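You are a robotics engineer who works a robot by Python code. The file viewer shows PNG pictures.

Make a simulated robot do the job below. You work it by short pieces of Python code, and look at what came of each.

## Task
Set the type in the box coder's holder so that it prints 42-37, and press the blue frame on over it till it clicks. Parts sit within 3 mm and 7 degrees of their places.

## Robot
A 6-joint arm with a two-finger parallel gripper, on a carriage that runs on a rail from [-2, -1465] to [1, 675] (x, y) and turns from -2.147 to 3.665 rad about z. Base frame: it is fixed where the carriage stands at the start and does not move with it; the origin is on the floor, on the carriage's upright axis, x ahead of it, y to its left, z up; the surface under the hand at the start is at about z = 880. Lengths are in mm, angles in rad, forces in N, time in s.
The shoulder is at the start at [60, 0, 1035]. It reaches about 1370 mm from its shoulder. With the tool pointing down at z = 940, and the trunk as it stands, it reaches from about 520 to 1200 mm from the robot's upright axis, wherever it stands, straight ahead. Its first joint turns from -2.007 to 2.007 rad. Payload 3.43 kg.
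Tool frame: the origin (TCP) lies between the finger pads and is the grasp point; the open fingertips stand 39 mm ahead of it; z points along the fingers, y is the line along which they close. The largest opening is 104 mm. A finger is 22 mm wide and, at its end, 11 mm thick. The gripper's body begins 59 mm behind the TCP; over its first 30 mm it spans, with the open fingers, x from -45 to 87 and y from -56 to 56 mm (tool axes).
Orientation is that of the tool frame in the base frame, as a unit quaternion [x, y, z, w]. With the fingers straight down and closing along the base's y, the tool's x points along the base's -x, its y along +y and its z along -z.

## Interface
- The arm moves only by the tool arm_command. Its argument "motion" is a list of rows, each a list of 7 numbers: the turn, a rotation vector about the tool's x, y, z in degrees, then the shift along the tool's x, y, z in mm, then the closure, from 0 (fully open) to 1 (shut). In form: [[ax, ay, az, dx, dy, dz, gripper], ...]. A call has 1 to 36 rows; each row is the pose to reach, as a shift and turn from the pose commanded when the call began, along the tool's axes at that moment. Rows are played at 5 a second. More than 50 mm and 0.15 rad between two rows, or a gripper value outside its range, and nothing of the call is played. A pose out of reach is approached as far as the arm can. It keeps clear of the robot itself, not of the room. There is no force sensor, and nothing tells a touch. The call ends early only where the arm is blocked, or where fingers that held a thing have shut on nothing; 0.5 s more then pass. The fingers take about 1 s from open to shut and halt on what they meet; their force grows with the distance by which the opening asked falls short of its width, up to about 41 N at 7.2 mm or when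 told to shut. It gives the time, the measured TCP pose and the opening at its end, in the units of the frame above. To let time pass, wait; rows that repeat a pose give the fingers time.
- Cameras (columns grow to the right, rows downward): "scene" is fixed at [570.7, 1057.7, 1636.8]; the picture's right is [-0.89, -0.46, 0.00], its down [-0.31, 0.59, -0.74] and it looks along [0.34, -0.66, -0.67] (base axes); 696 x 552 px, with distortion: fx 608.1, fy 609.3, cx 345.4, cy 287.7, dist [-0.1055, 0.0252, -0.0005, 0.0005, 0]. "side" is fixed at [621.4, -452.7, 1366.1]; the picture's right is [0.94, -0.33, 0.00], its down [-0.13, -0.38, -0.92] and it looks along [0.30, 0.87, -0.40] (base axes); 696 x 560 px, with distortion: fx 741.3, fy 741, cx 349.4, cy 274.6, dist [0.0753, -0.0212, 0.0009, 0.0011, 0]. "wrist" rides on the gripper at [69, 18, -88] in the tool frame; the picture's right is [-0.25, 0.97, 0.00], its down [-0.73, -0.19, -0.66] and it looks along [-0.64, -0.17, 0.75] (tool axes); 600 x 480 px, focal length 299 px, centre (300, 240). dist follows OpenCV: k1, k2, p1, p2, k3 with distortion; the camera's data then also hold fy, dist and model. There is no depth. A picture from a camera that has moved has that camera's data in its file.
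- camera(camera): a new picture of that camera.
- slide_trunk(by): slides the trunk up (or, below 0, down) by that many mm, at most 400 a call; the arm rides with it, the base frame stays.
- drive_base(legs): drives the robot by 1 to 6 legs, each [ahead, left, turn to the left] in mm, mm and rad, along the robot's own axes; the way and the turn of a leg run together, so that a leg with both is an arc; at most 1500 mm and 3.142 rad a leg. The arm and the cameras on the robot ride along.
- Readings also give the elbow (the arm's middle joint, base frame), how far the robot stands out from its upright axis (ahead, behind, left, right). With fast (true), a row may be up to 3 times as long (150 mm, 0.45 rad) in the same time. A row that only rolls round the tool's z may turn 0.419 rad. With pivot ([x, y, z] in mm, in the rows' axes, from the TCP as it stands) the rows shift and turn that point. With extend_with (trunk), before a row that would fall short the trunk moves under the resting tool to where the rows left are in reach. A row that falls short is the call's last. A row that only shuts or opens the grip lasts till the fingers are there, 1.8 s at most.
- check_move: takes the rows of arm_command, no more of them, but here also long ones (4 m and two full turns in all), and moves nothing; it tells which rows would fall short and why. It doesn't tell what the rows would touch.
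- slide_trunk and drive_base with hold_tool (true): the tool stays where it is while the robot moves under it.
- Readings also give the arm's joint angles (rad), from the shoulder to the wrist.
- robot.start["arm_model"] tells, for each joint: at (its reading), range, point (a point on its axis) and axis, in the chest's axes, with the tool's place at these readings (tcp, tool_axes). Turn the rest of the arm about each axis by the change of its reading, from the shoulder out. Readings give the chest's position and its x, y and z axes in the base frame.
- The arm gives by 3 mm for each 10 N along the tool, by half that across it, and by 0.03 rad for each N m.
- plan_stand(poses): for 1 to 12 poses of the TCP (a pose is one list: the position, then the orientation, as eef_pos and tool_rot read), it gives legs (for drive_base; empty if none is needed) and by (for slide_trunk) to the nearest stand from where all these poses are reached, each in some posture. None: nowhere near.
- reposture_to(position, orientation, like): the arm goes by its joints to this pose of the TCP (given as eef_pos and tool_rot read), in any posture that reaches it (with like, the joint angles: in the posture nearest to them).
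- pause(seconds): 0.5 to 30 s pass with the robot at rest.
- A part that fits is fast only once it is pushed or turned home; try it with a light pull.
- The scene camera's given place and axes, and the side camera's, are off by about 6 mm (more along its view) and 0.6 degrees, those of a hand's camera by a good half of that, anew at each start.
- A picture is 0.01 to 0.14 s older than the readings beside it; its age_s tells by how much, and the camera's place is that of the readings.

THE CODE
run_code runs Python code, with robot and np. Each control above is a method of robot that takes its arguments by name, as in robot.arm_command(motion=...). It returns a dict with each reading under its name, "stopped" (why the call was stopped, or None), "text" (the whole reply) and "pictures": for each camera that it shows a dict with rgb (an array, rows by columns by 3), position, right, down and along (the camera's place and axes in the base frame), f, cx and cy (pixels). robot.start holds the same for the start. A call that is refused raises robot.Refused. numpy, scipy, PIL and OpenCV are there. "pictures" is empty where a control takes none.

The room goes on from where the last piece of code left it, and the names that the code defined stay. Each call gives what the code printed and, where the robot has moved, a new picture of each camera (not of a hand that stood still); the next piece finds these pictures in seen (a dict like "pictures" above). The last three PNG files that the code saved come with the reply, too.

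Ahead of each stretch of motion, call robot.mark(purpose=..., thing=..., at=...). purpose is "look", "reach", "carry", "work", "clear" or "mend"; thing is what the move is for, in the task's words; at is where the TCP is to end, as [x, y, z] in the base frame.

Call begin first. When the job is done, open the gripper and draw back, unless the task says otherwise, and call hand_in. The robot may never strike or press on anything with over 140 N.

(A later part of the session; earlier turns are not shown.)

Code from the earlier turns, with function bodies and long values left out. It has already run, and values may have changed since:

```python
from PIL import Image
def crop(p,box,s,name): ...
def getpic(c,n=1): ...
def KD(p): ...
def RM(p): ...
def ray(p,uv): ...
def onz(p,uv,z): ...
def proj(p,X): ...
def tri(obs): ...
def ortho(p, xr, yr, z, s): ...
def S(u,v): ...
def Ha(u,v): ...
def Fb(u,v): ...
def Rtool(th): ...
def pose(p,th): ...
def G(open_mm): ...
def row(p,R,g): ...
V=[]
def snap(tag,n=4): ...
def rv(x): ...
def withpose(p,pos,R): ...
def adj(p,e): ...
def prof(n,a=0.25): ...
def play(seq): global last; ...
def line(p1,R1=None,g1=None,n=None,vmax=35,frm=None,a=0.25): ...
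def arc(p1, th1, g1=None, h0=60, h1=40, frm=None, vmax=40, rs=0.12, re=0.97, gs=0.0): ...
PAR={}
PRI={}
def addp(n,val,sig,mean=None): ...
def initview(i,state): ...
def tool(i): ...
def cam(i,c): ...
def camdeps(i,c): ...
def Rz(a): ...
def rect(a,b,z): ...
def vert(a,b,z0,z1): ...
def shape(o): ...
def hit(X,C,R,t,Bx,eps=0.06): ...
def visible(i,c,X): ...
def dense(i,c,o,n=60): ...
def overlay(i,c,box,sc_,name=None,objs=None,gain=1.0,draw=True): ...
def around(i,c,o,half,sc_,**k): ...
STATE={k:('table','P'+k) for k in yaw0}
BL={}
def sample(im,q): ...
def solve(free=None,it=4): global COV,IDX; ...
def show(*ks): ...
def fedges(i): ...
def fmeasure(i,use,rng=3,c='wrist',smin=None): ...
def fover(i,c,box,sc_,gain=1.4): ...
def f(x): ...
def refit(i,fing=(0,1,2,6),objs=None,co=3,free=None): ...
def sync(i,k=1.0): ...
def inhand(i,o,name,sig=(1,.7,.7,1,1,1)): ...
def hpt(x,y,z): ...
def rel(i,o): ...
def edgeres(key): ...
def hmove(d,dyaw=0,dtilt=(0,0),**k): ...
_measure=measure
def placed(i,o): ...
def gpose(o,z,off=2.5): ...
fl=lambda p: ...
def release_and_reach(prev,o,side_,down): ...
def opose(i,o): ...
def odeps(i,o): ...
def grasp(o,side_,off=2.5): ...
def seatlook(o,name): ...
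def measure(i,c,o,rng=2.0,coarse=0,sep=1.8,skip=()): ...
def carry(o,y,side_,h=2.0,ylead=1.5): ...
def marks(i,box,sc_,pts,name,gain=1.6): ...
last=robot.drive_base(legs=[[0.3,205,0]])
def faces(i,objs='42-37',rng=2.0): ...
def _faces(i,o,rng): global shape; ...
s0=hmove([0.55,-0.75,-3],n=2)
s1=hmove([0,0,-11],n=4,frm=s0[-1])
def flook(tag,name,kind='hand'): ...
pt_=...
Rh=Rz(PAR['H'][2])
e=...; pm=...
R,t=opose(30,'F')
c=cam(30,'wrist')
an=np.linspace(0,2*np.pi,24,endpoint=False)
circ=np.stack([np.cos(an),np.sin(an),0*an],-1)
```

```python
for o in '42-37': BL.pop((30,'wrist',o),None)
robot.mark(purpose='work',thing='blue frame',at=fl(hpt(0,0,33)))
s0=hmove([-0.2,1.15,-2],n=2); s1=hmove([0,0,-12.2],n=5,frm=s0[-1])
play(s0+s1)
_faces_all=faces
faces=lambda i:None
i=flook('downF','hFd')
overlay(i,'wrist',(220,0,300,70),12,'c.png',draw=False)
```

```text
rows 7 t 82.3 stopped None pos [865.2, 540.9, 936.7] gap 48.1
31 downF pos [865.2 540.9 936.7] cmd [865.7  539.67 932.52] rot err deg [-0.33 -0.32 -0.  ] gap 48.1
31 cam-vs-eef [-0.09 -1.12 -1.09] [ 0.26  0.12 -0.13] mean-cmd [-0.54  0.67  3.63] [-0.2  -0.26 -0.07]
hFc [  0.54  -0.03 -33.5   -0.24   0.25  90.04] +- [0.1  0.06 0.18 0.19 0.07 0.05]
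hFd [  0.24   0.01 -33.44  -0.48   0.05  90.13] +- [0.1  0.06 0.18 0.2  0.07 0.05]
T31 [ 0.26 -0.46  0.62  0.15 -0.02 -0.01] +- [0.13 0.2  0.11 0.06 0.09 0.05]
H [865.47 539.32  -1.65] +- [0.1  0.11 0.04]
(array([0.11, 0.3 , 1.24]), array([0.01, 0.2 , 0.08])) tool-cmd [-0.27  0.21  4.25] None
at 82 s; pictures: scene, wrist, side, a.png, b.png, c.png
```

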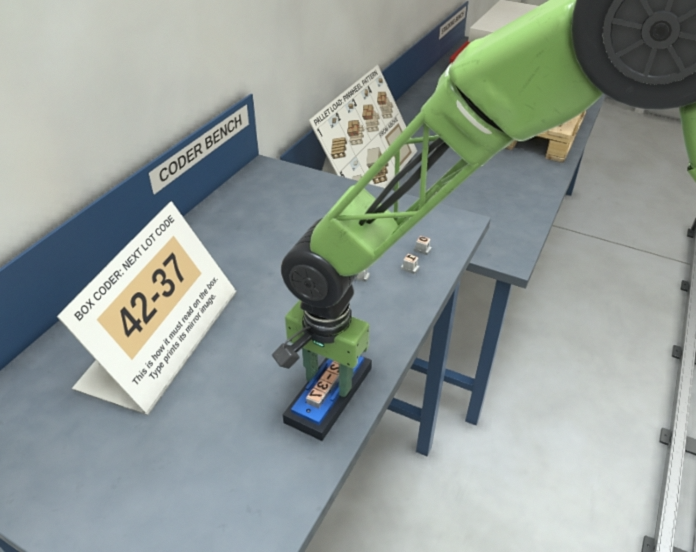

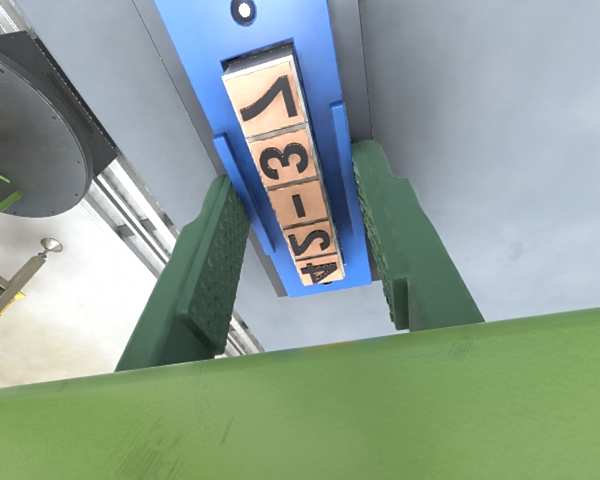

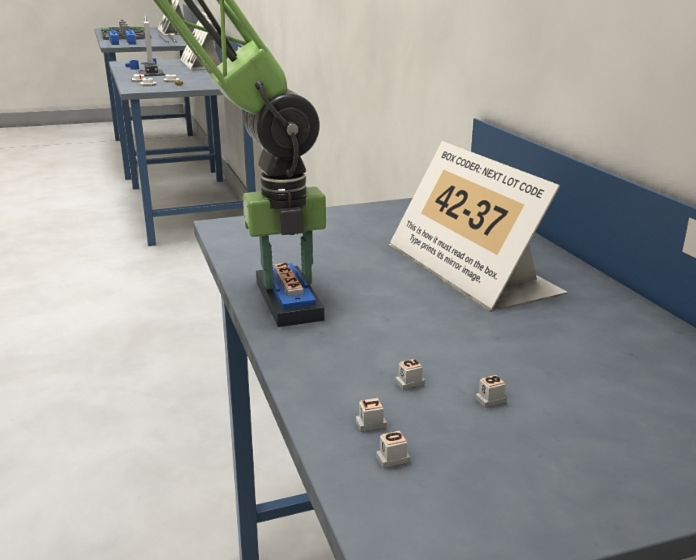

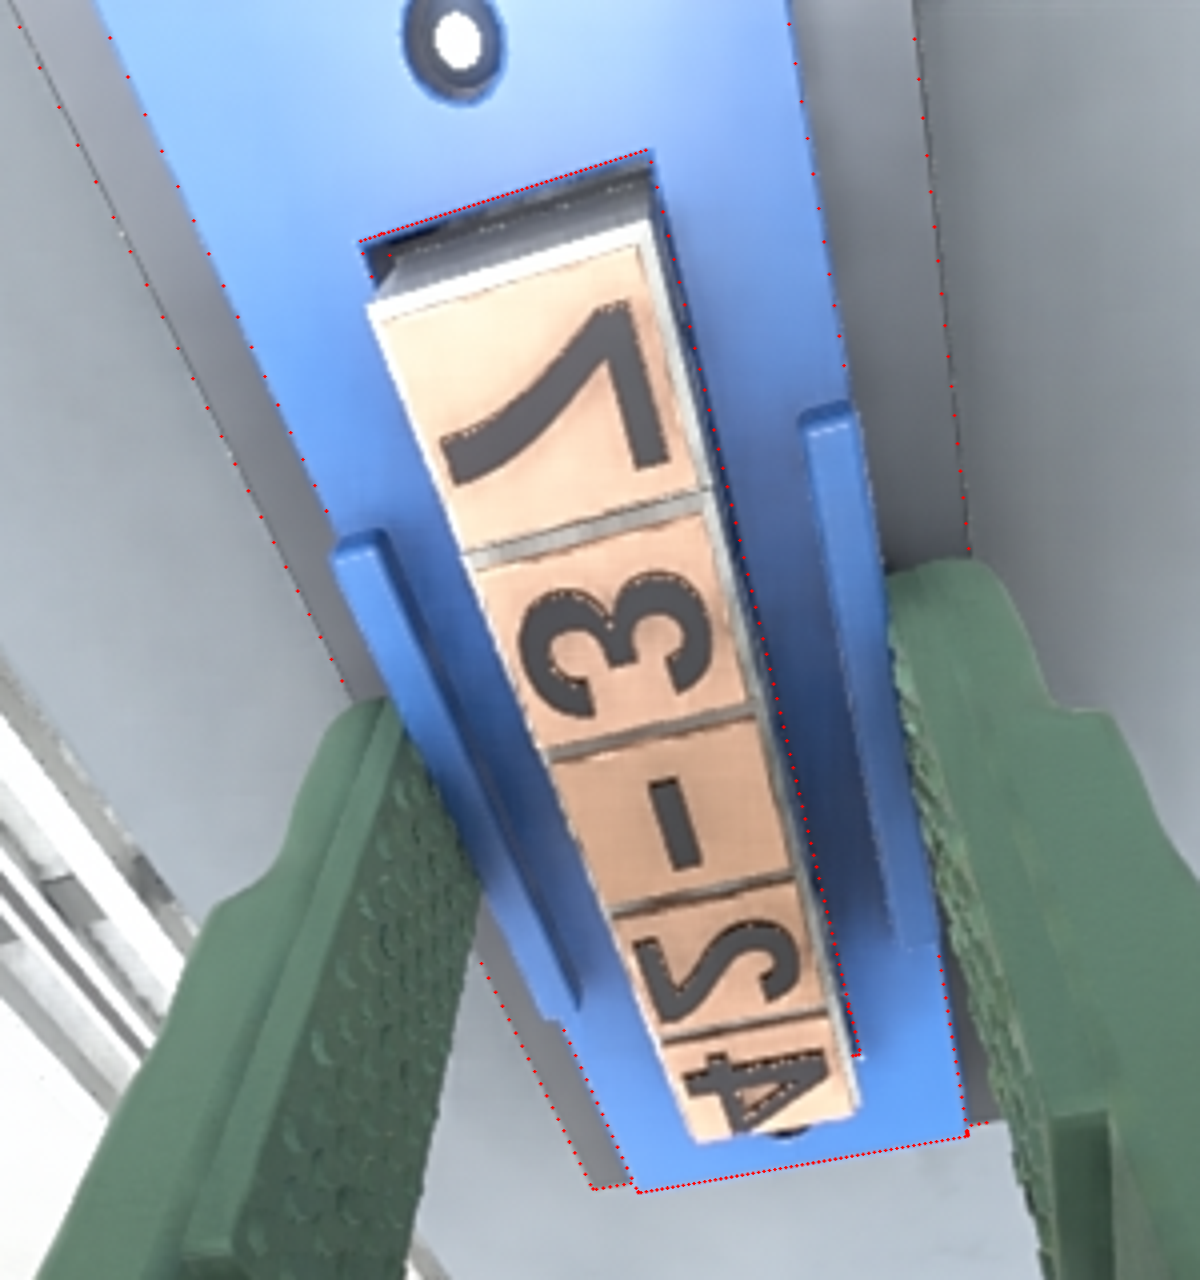

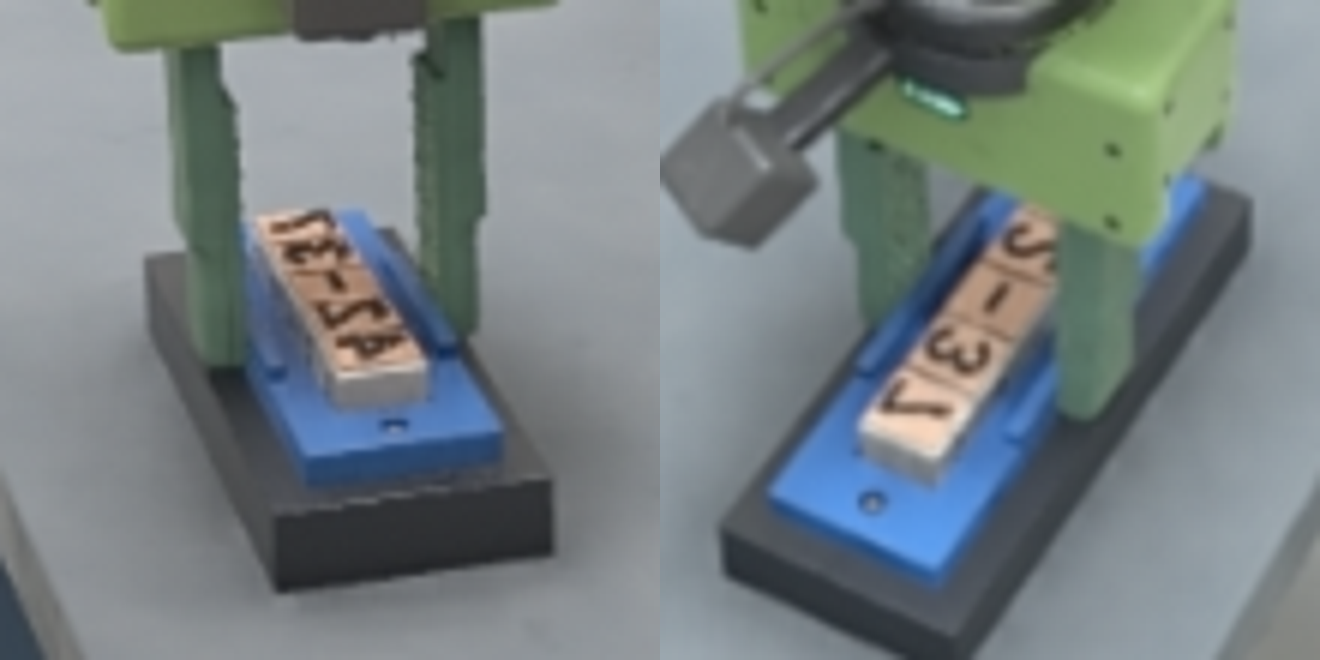

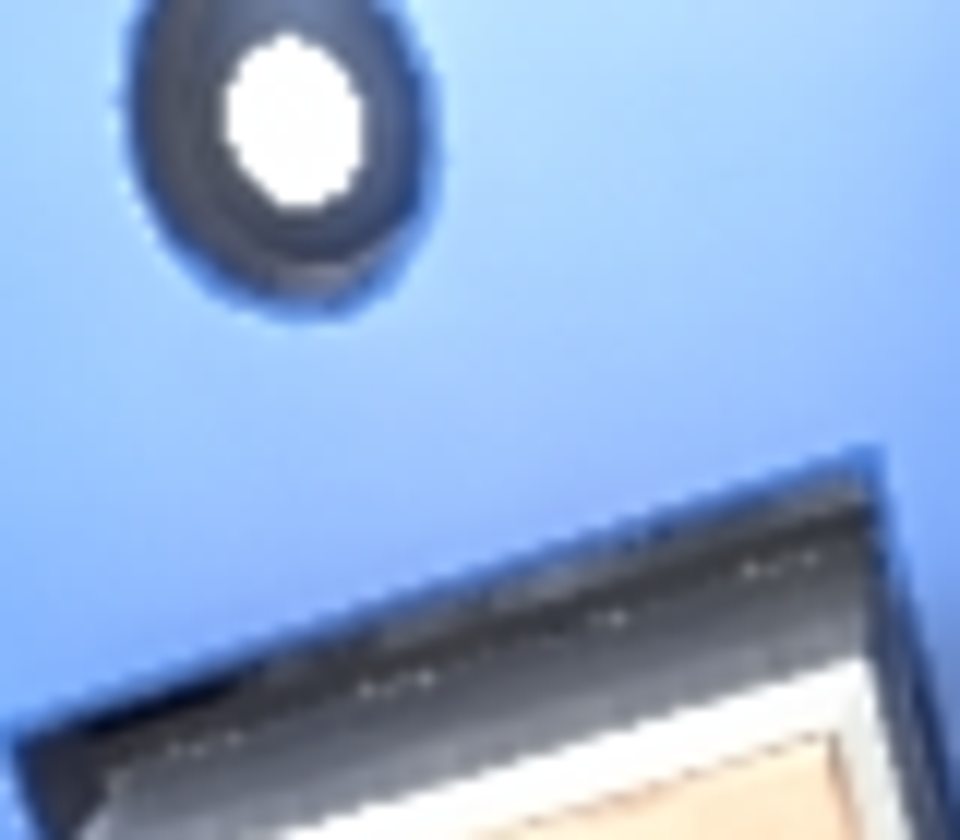

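```python
s1=hmove([0,0,-8],n=4); play(s1+[s1[-1]])
i=flook('pressF','hFe')
Image.fromarray(np.hstack([overlay(j,'side',(265,270,325,330),10,draw=False,gain=1.3) for j in(i-1,i)])).save('c.png')
```

```text
rows 5 t 83.4 stopped None pos [865.2, 540.9, 936.7] gap 48.1
32 pressF pos [865.2 540.9 936.7] cmd [865.7  539.67 924.52] rot err deg [-0.33 -0.32 -0.  ] gap 48.1
32 cam-vs-eef [-0.16 -1.12 -1.1 ] [ 0.27  0.1  -0.13] mean-cmd [-0.58  0.67 11.63] [-0.2  -0.27 -0.07]
hFd [  0.27   0.   -33.46  -0.47   0.05  90.13] +- [0.1  0.06 0.18 0.2  0.07 0.05]
hFe [  0.27  -0.02 -33.47  -0.49   0.03  90.11] +- [0.1  0.06 0.18 0.2  0.07 0.05]
T32 [ 0.27 -0.4   0.59  0.14 -0.03  0.  ] +- [0.13 0.2  0.11 0.06 0.09 0.05]
H [865.45 539.34  -1.65] +- [0.1  0.1  0.04]
(array([0.09, 0.3 , 1.19]), array([-0.01,  0.18,  0.08])) tool-cmd [-0.3   0.27 12.22] None
at 83 s; pictures: scene, wrist, side, a.png, b.png, c.png
```

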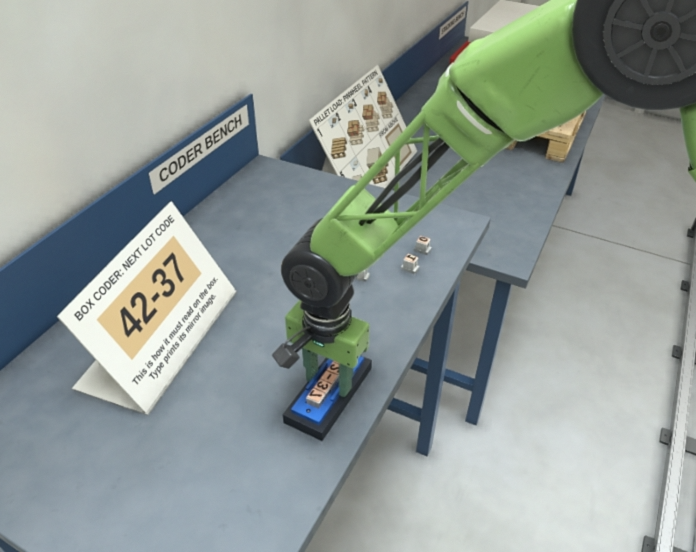

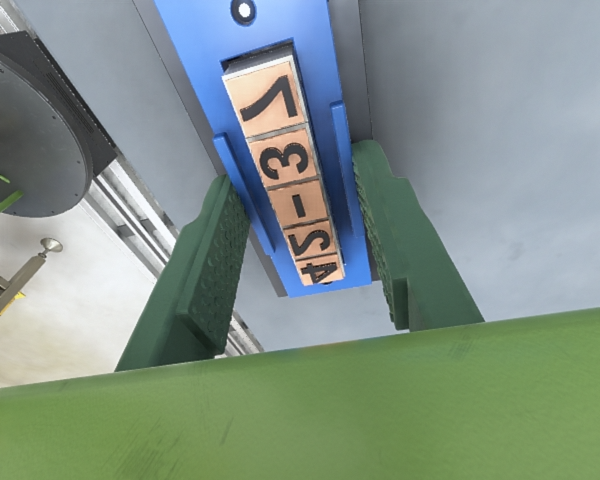

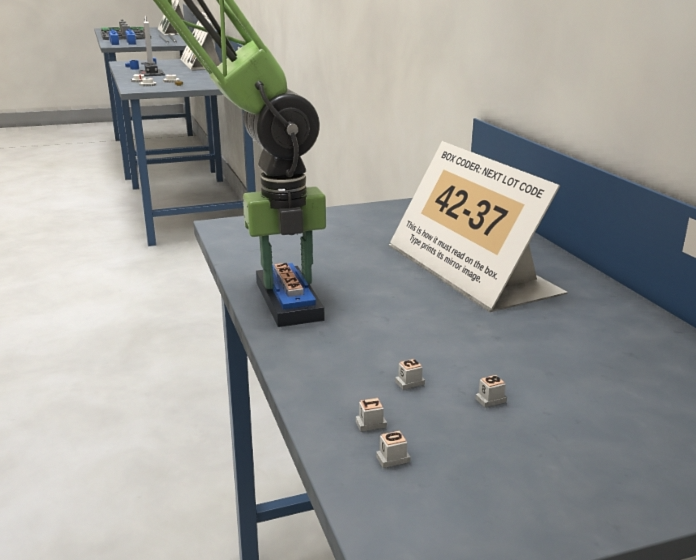

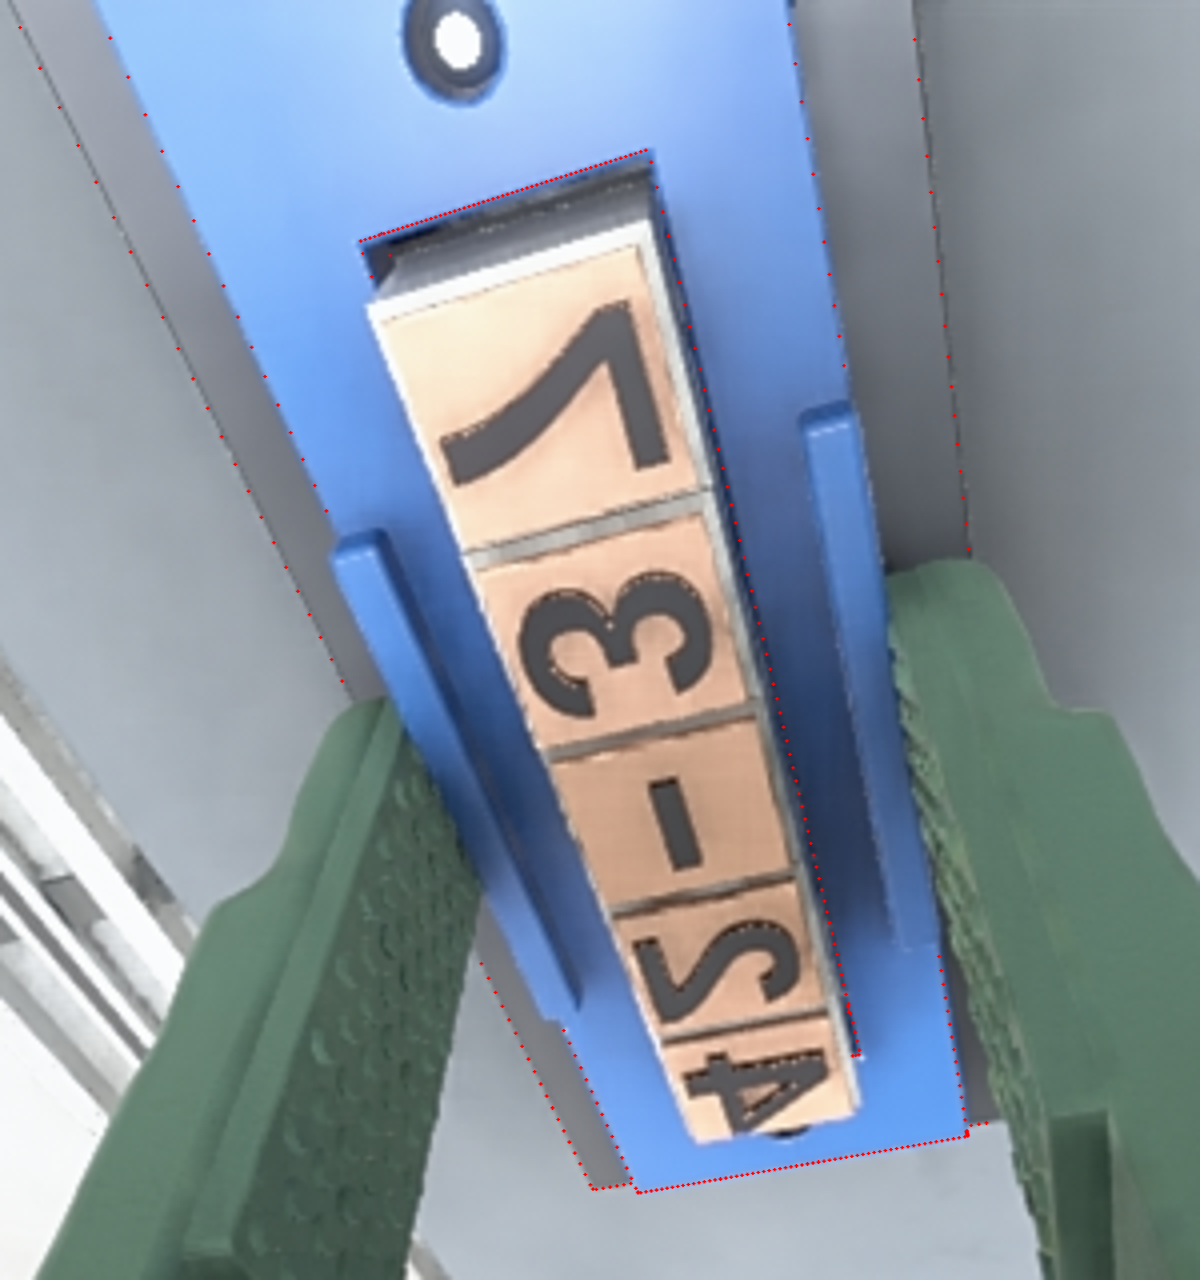

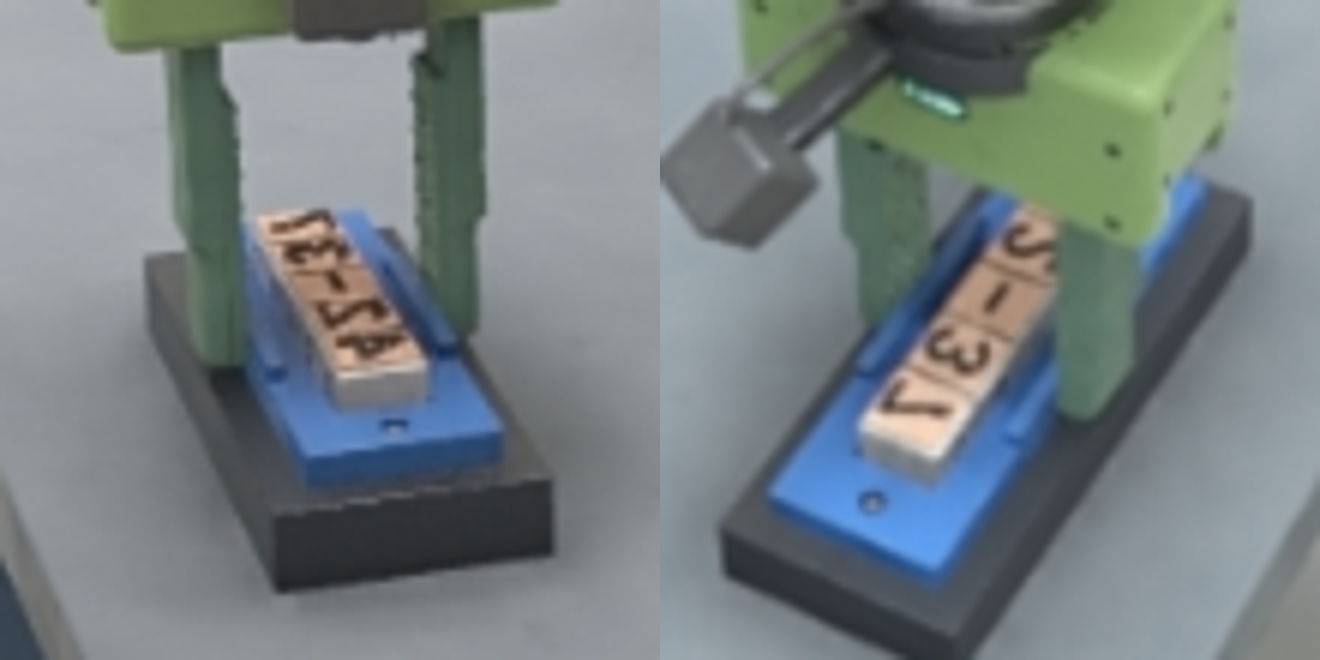

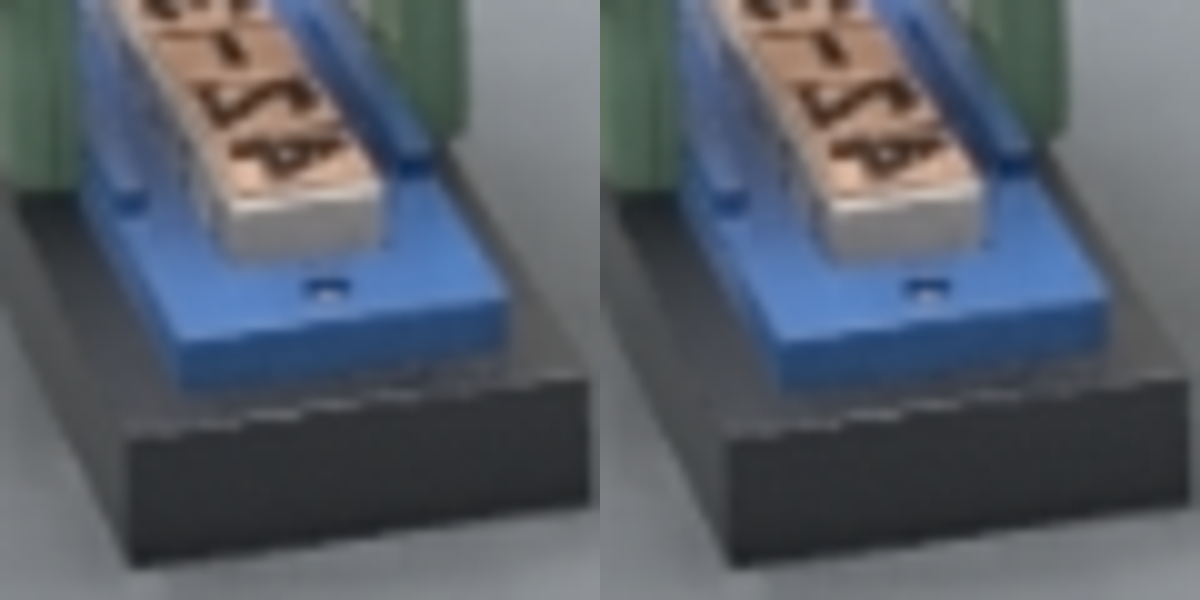

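```python
s1=hmove([0,0,-8],n=4); play(s1+[s1[-1]])
i=flook('pressF2','hFf')
Image.fromarray(np.hstack([overlay(j,'side',(265,270,325,330),10,draw=False,gain=1.3) for j in(i-1,i)])).save('c.png')
print(last['text'])
```

```text
rows 5 t 84.5 stopped None pos [865.1, 540.9, 936.6] gap 48.1
33 pressF2 pos [865.1 540.9 936.6] cmd [865.7  539.67 916.52] rot err deg [-0.17 -0.48 -0.  ] gap 48.1
33 cam-vs-eef [-0.1  -0.48  0.17] [ 0.07  0.06 -0.1 ] mean-cmd [-0.65  0.99 20.16] [-0.13 -0.46 -0.06]
hFe [  0.31  -0.02 -33.5   -0.48   0.03  90.11] +- [0.09 0.06 0.18 0.2  0.07 0.05]
hFf [  0.3   -0.01 -33.43  -0.62   0.01  90.12] +- [0.09 0.06 0.18 0.2  0.07 0.05]
T33 [ 0.23 -0.66 -0.05  0.09 -0.04  0.  ] +- [0.12 0.2  0.11 0.06 0.09 0.05]
H [865.44 539.38  -1.65] +- [0.1  0.1  0.04]
(array([0.1 , 0.31, 1.13]), array([-0.02,  0.13,  0.1 ])) tool-cmd [-0.42  0.33 20.11] None
t: 84.5
eef_pos: [865.1, 540.9, 936.6]
tool_rot: [0.717, 0.697, 0.002, 0.004]
finger_gap: 48.1
joint angles: [-0.021, 0.759, 0.0, 1.789, -0.005, 0.588, 1.625]
elbow: [567.1, 531.7, 1503.8]
joints allow a turn about the tool's z of: [1.396, -4.538]
trunk travel left (down, up): [-650.0, 340.0]
robot x, y, heading: [1.5, 523.2, 0.004]
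stands out: [923.0, 311.0, 400.0, 2219.0]
chest position: [-2.2, 522.2, 1035.1]
chest axes: [[1.0, 0.0002, 0.0018], [-0.0002, 1.0, 0.0], [-0.0018, 0.0, 1.0]]
at 85 s; pictures: scene, wrist, side, a.png, b.png, c.png
```

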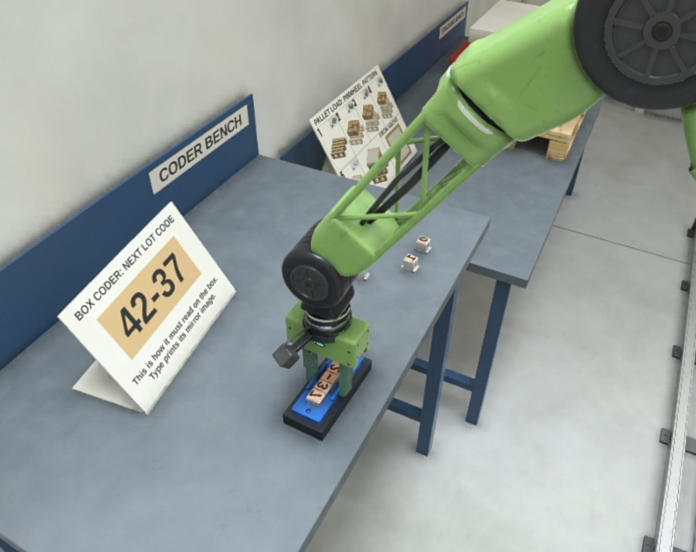

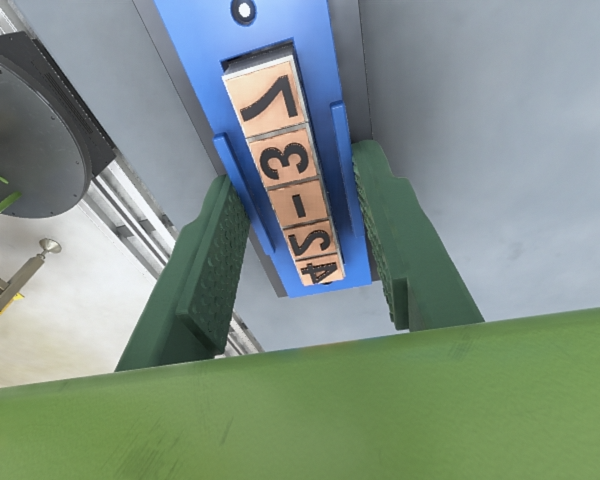

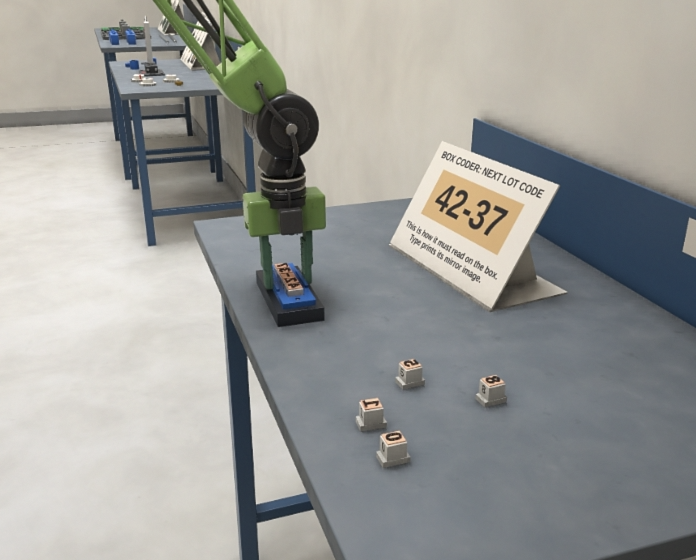

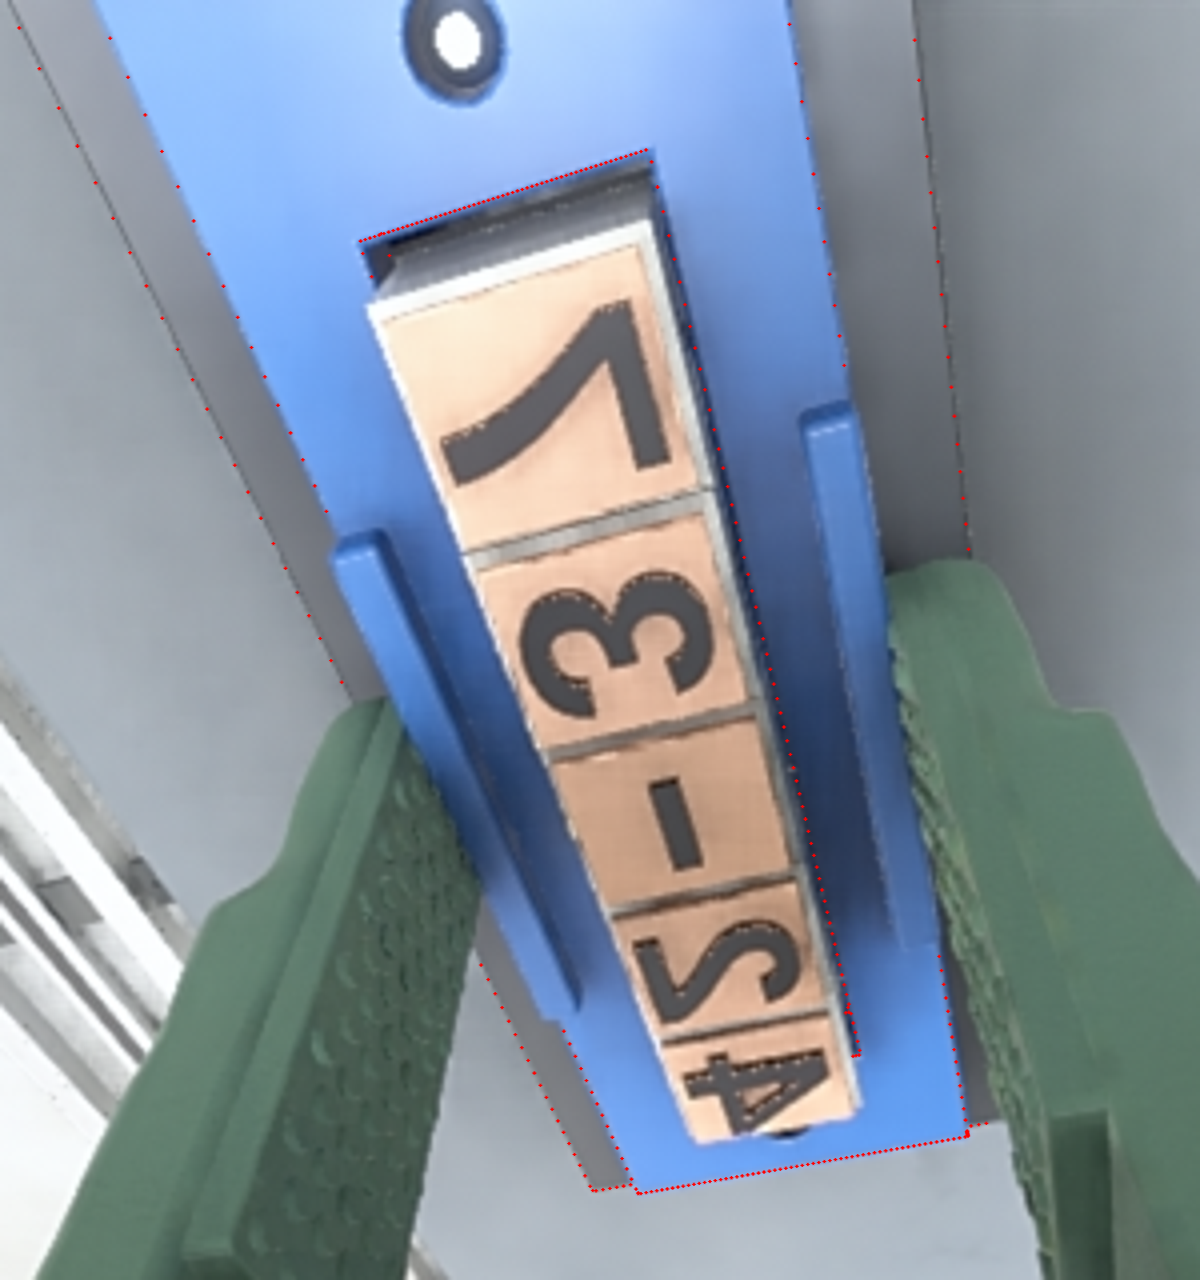

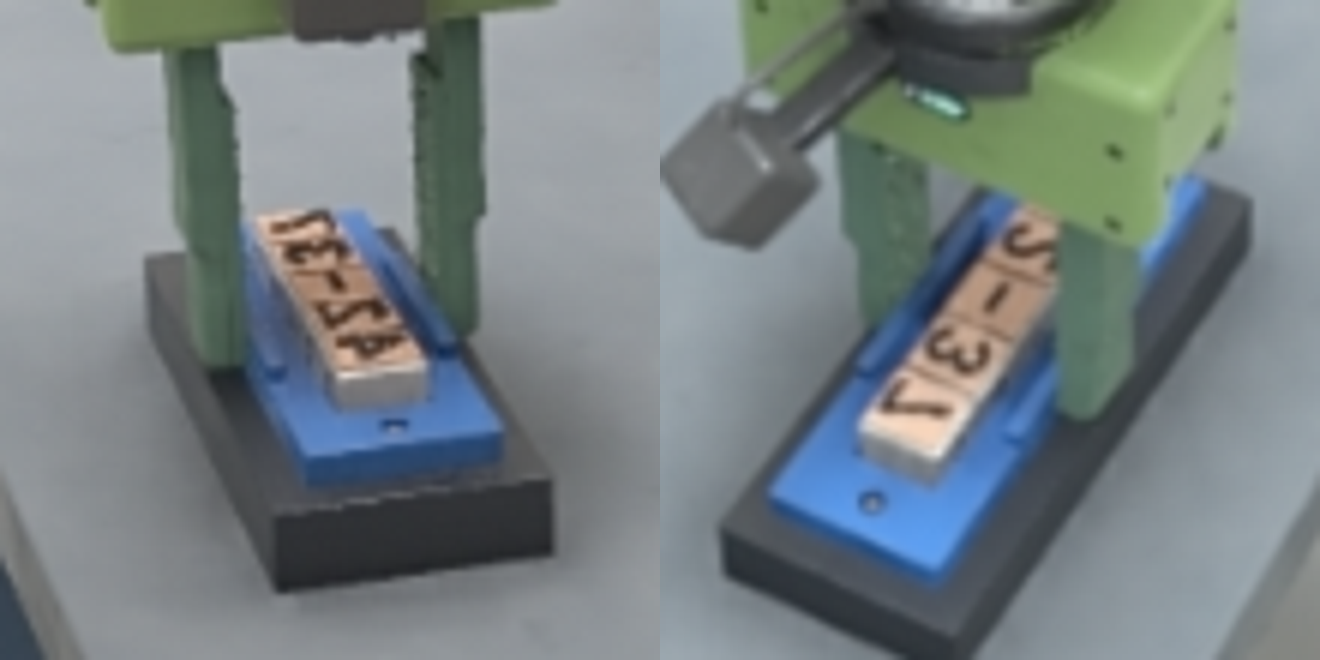

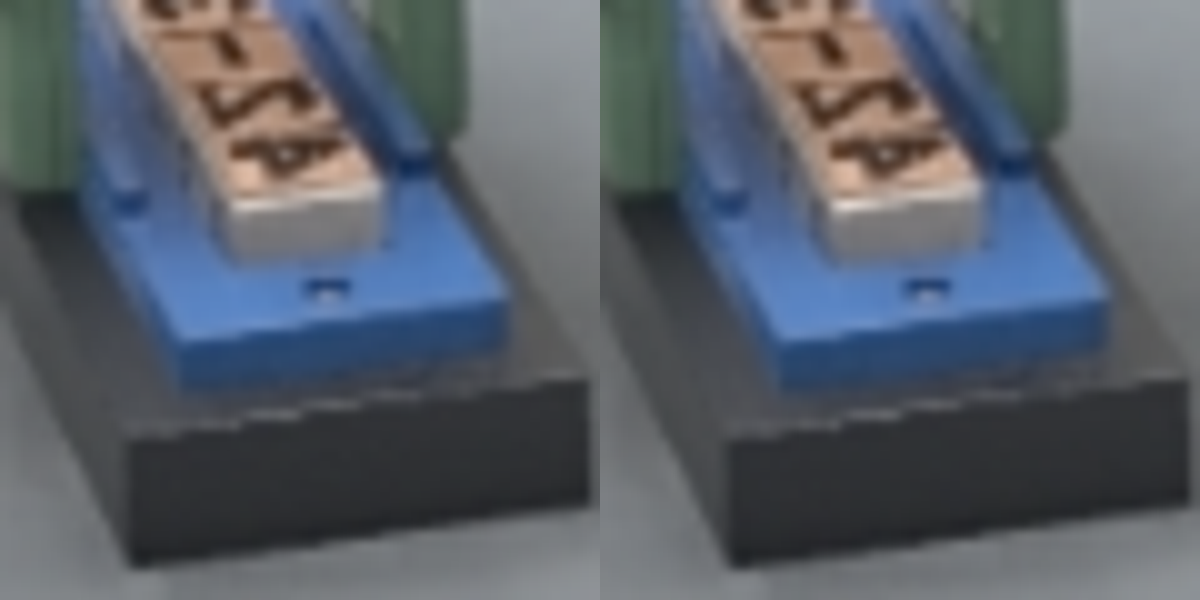

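```python
robot.mark(purpose='work',thing='blue frame',at=[865.5,539.7,937])
s0=hmove([0,0,20.2],n=4); s1=hmove([0,0,2.7],n=2,frm=s0[-1]); play(s0+s1+[s1[-1]])
i=flook('pullF','hFg')
Image.fromarray(np.hstack([overlay(j,'side',(265,270,325,330),10,draw=False,gain=1.3) for j in(i-1,i)])).save('c.png')
```

```text
rows 7 t 86.0 stopped None pos [865.2, 540.8, 936.6] gap 48.1
34 pullF pos [865.2 540.8 936.6] cmd [865.7  539.67 939.42] rot err deg [-0.09 -0.4  -0.  ] gap 48.1
34 cam-vs-eef [-0.14 -0.37  0.19] [-0.    0.07 -0.1 ] mean-cmd [-0.57  0.95 -2.73] [-0.09 -0.37 -0.05]
hFf [  0.32  -0.01 -33.44  -0.62   0.    90.12] +- [0.09 0.06 0.18 0.2  0.07 0.05]
hFg [  0.33  -0.04 -33.46  -0.67  -0.02  90.12] +- [0.09 0.06 0.18 0.2  0.07 0.05]
T34 [ 0.22 -0.55  0.01  0.07 -0.04  0.  ] +- [0.12 0.2  0.11 0.06 0.09 0.05]
H [865.43 539.41  -1.65] +- [0.09 0.1  0.04]
(array([0.1 , 0.32, 1.16]), array([-0.03,  0.26,  0.1 ])) tool-cmd [-0.35  0.39 -2.72] None
at 86 s; pictures: scene, wrist, side, a.png, b.png, c.png
```

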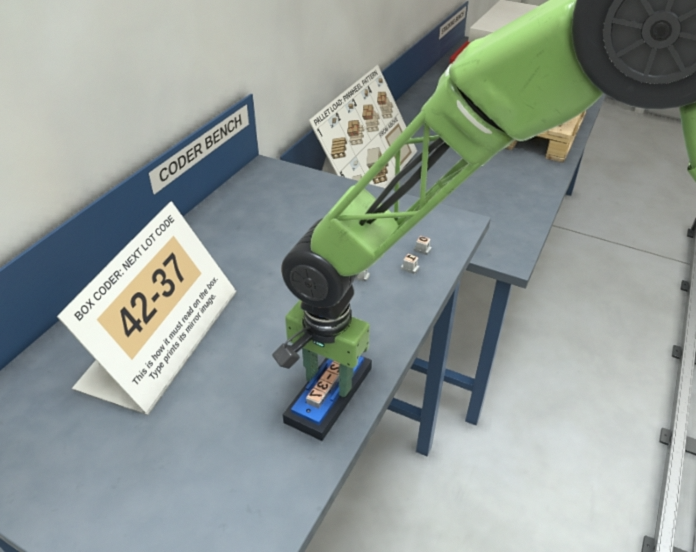

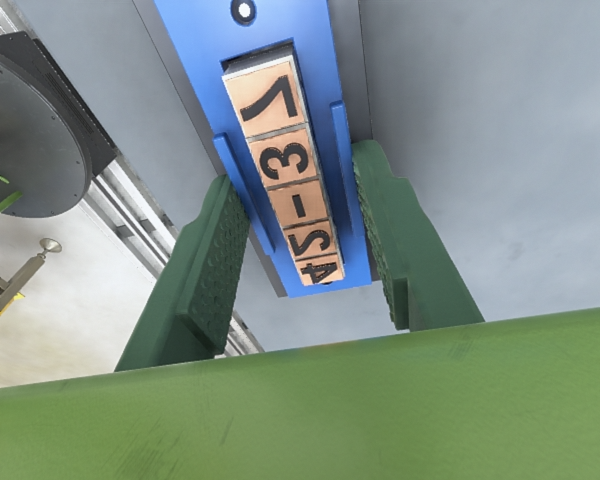

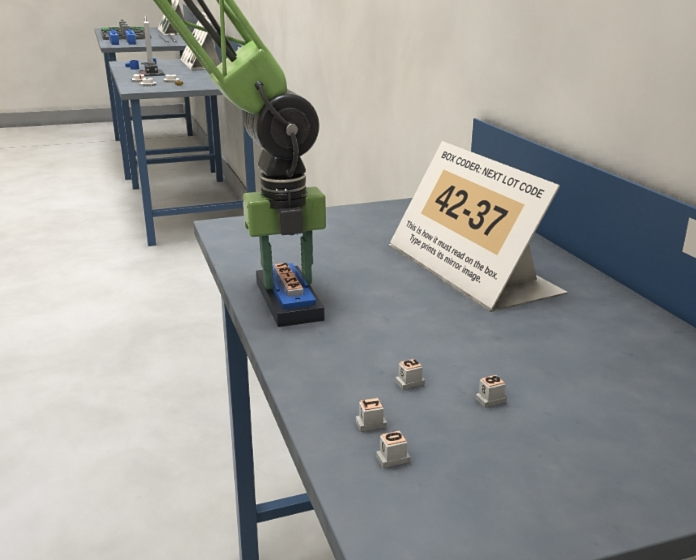

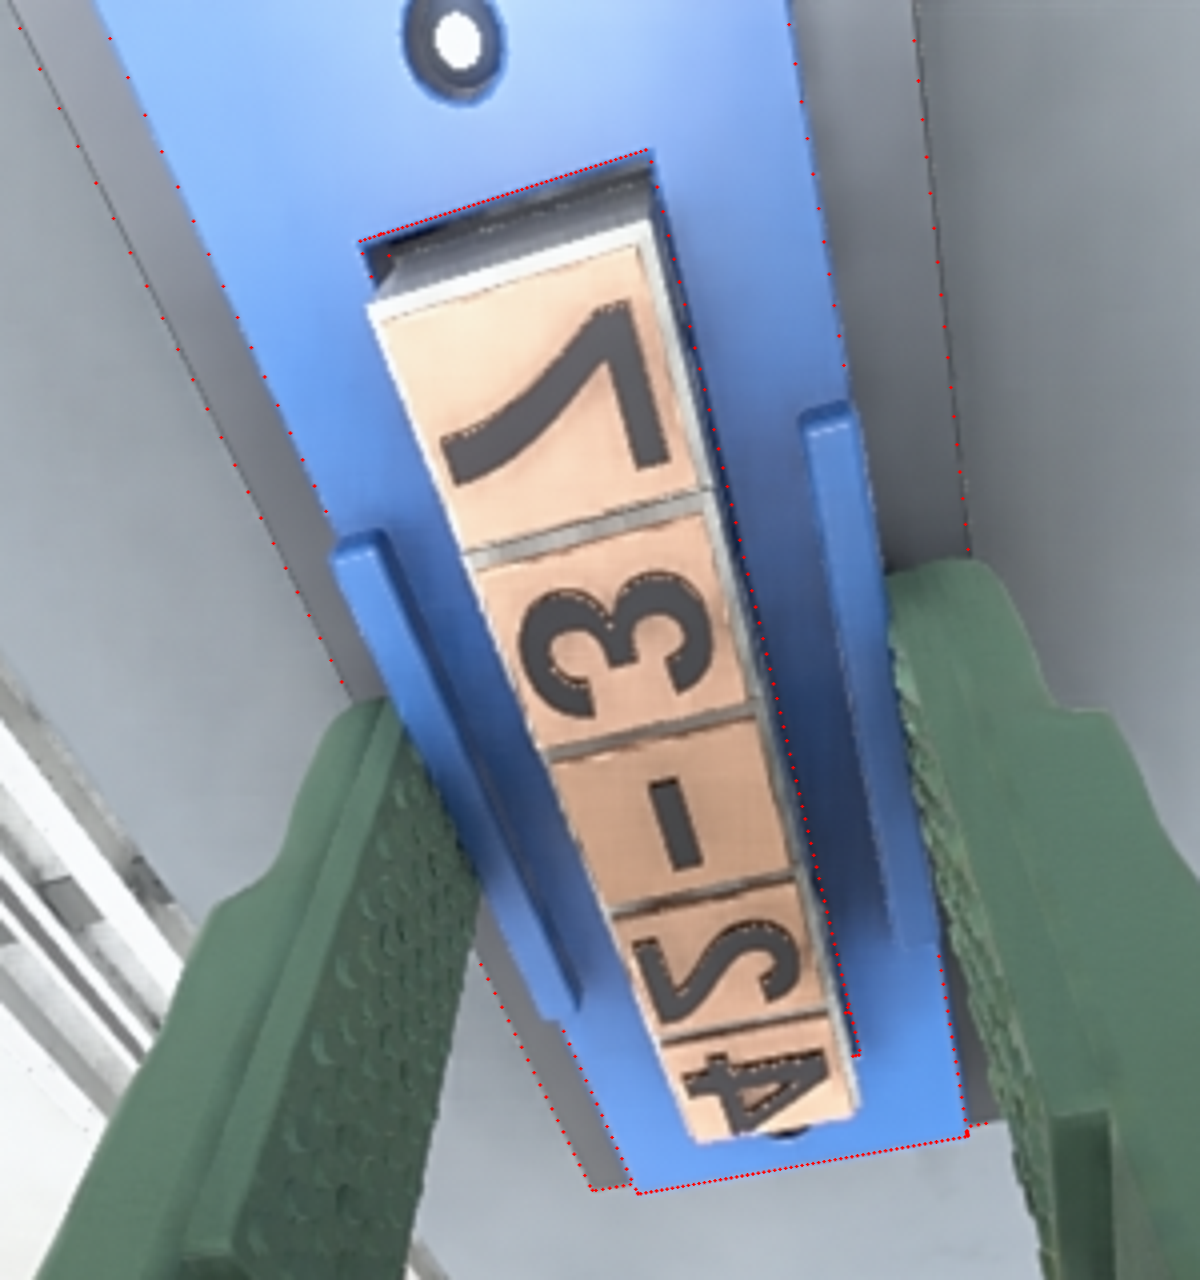

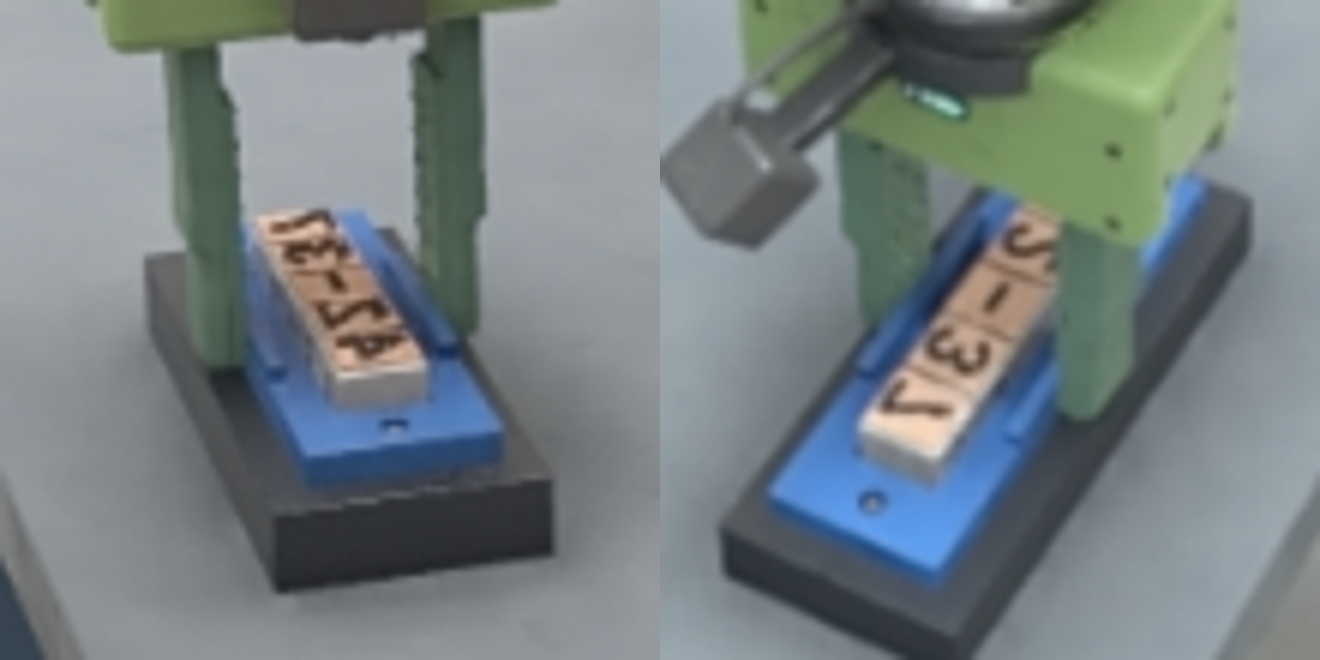

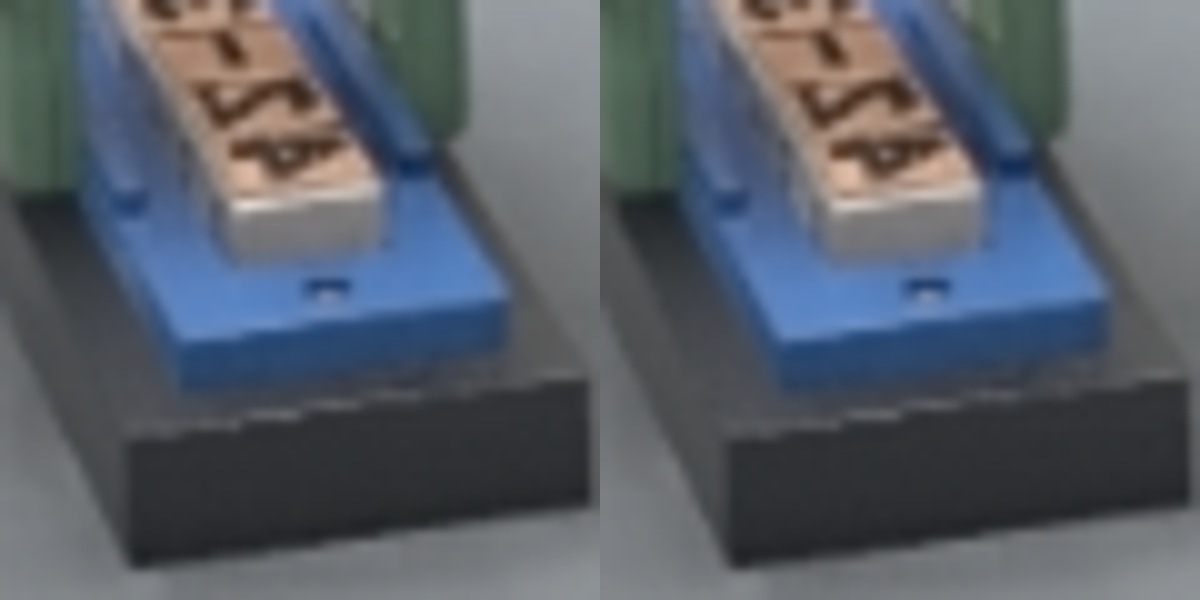

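```python
for j in(30,31,32,33,34): print(j,V[j]['r']['chest axes'][0],V[j]['r']['chest position'])
robot.mark(purpose='clear',thing='blue frame',at=[865.7,539.7,1080])
s0=hmove([0,0,-2.4],n=1); s0+=[(s0[-1][0],s0[-1][1],G(58))]
s1=hmove([0,0,143],n=7,frm=s0[-1]); s1=s1[:3]+[(p,R,0.0) for p,R,g in s1[3:]]
play(s0+s1)
addp('Ff',[0.1,0.3,1.1,0,0,0],[3,3,3,2,2,3]); STATE['F']=('free','Ff')
for k in '42-37': addp('Z'+k,PAR[STATE[k][1]],[.5,1,1]); STATE[k]=('holder','Z'+k)
v=snap('end',8); i=len(V)-1; initview(i,STATE)
for k in range(3):
    _faces_all(i,rng=1.2)
    for c in('side','scene','wrist'): measure(i,c,'F',rng=1.5,skip=range(8,16)); measure(i,c,'H',rng=1.5,skip=range(12,20))
    solve(it=3)
show('Ff','H',*['Z'+k for k in '42-37'])
Image.fromarray(np.hstack([around(i,c,'-',55,6,gain=1.2,draw=False) for c in('side','scene')])).save('a.png')
o=ortho(cam(34,'wrist'),(830,900),(465,615),923,7); Image.fromarray(np.vstack([o,o[:,::-1]])).save('b.png')
Image.fromarray(np.hstack([np.clip(np.abs(V[i][c]['rgb']-V[0][c]['rgb'])*3,0,255).astype(np.uint8)[:552] for c in('side','scene')])).save('c.png')
```

```text
30 [1.0, 0.0002, -0.0001] [0.9, 522.4, 1034.7]
31 [1.0, 0.0002, 0.0005] [0.4, 522.4, 1034.9]
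32 [1.0, 0.0002, 0.0012] [-1.7, 522.2, 1035.0]
33 [1.0, 0.0002, 0.0018] [-2.2, 522.2, 1035.1]
34 [1.0, 0.0001, -0.0003] [1.3, 522.7, 1035.0]
rows 9 t 88.5 stopped None pos [865.2, 539.6, 1079.9] gap 103.4
35 end pos [ 865.2  539.6 1079.9] cmd [ 865.7   539.67 1080.02] rot err deg [ 0.08  0.08 -0.  ] gap 103.4
35 cam-vs-eef [-0.56  1.    2.19] [ 0.08  0.15 -0.06] mean-cmd [-0.78  0.43  0.97] [ 0.12  0.16 -0.03]
Ff [ 0.18  0.34  1.06  0.14 -0.51  0.12] +- [0.09 0.15 0.17 0.13 0.49 0.09]
H [865.42 539.39  -1.67] +- [0.09 0.1  0.04]
Z4 [  0.44 -40.51   0.24] +- [0.17 0.2  0.83]
Z2 [  0.23 -22.19   0.08] +- [0.17 0.2  0.83]
Z- [ 0.3  -0.59 -0.06] +- [0.14 0.18 0.75]
Z3 [-0.04 19.18  0.05] +- [0.13 0.17 0.64]
Z7 [ 0.09 39.28  0.12] +- [0.13 0.17 0.6 ]
at 88 s; pictures: scene, wrist, side, a.png, b.png, c.png
```

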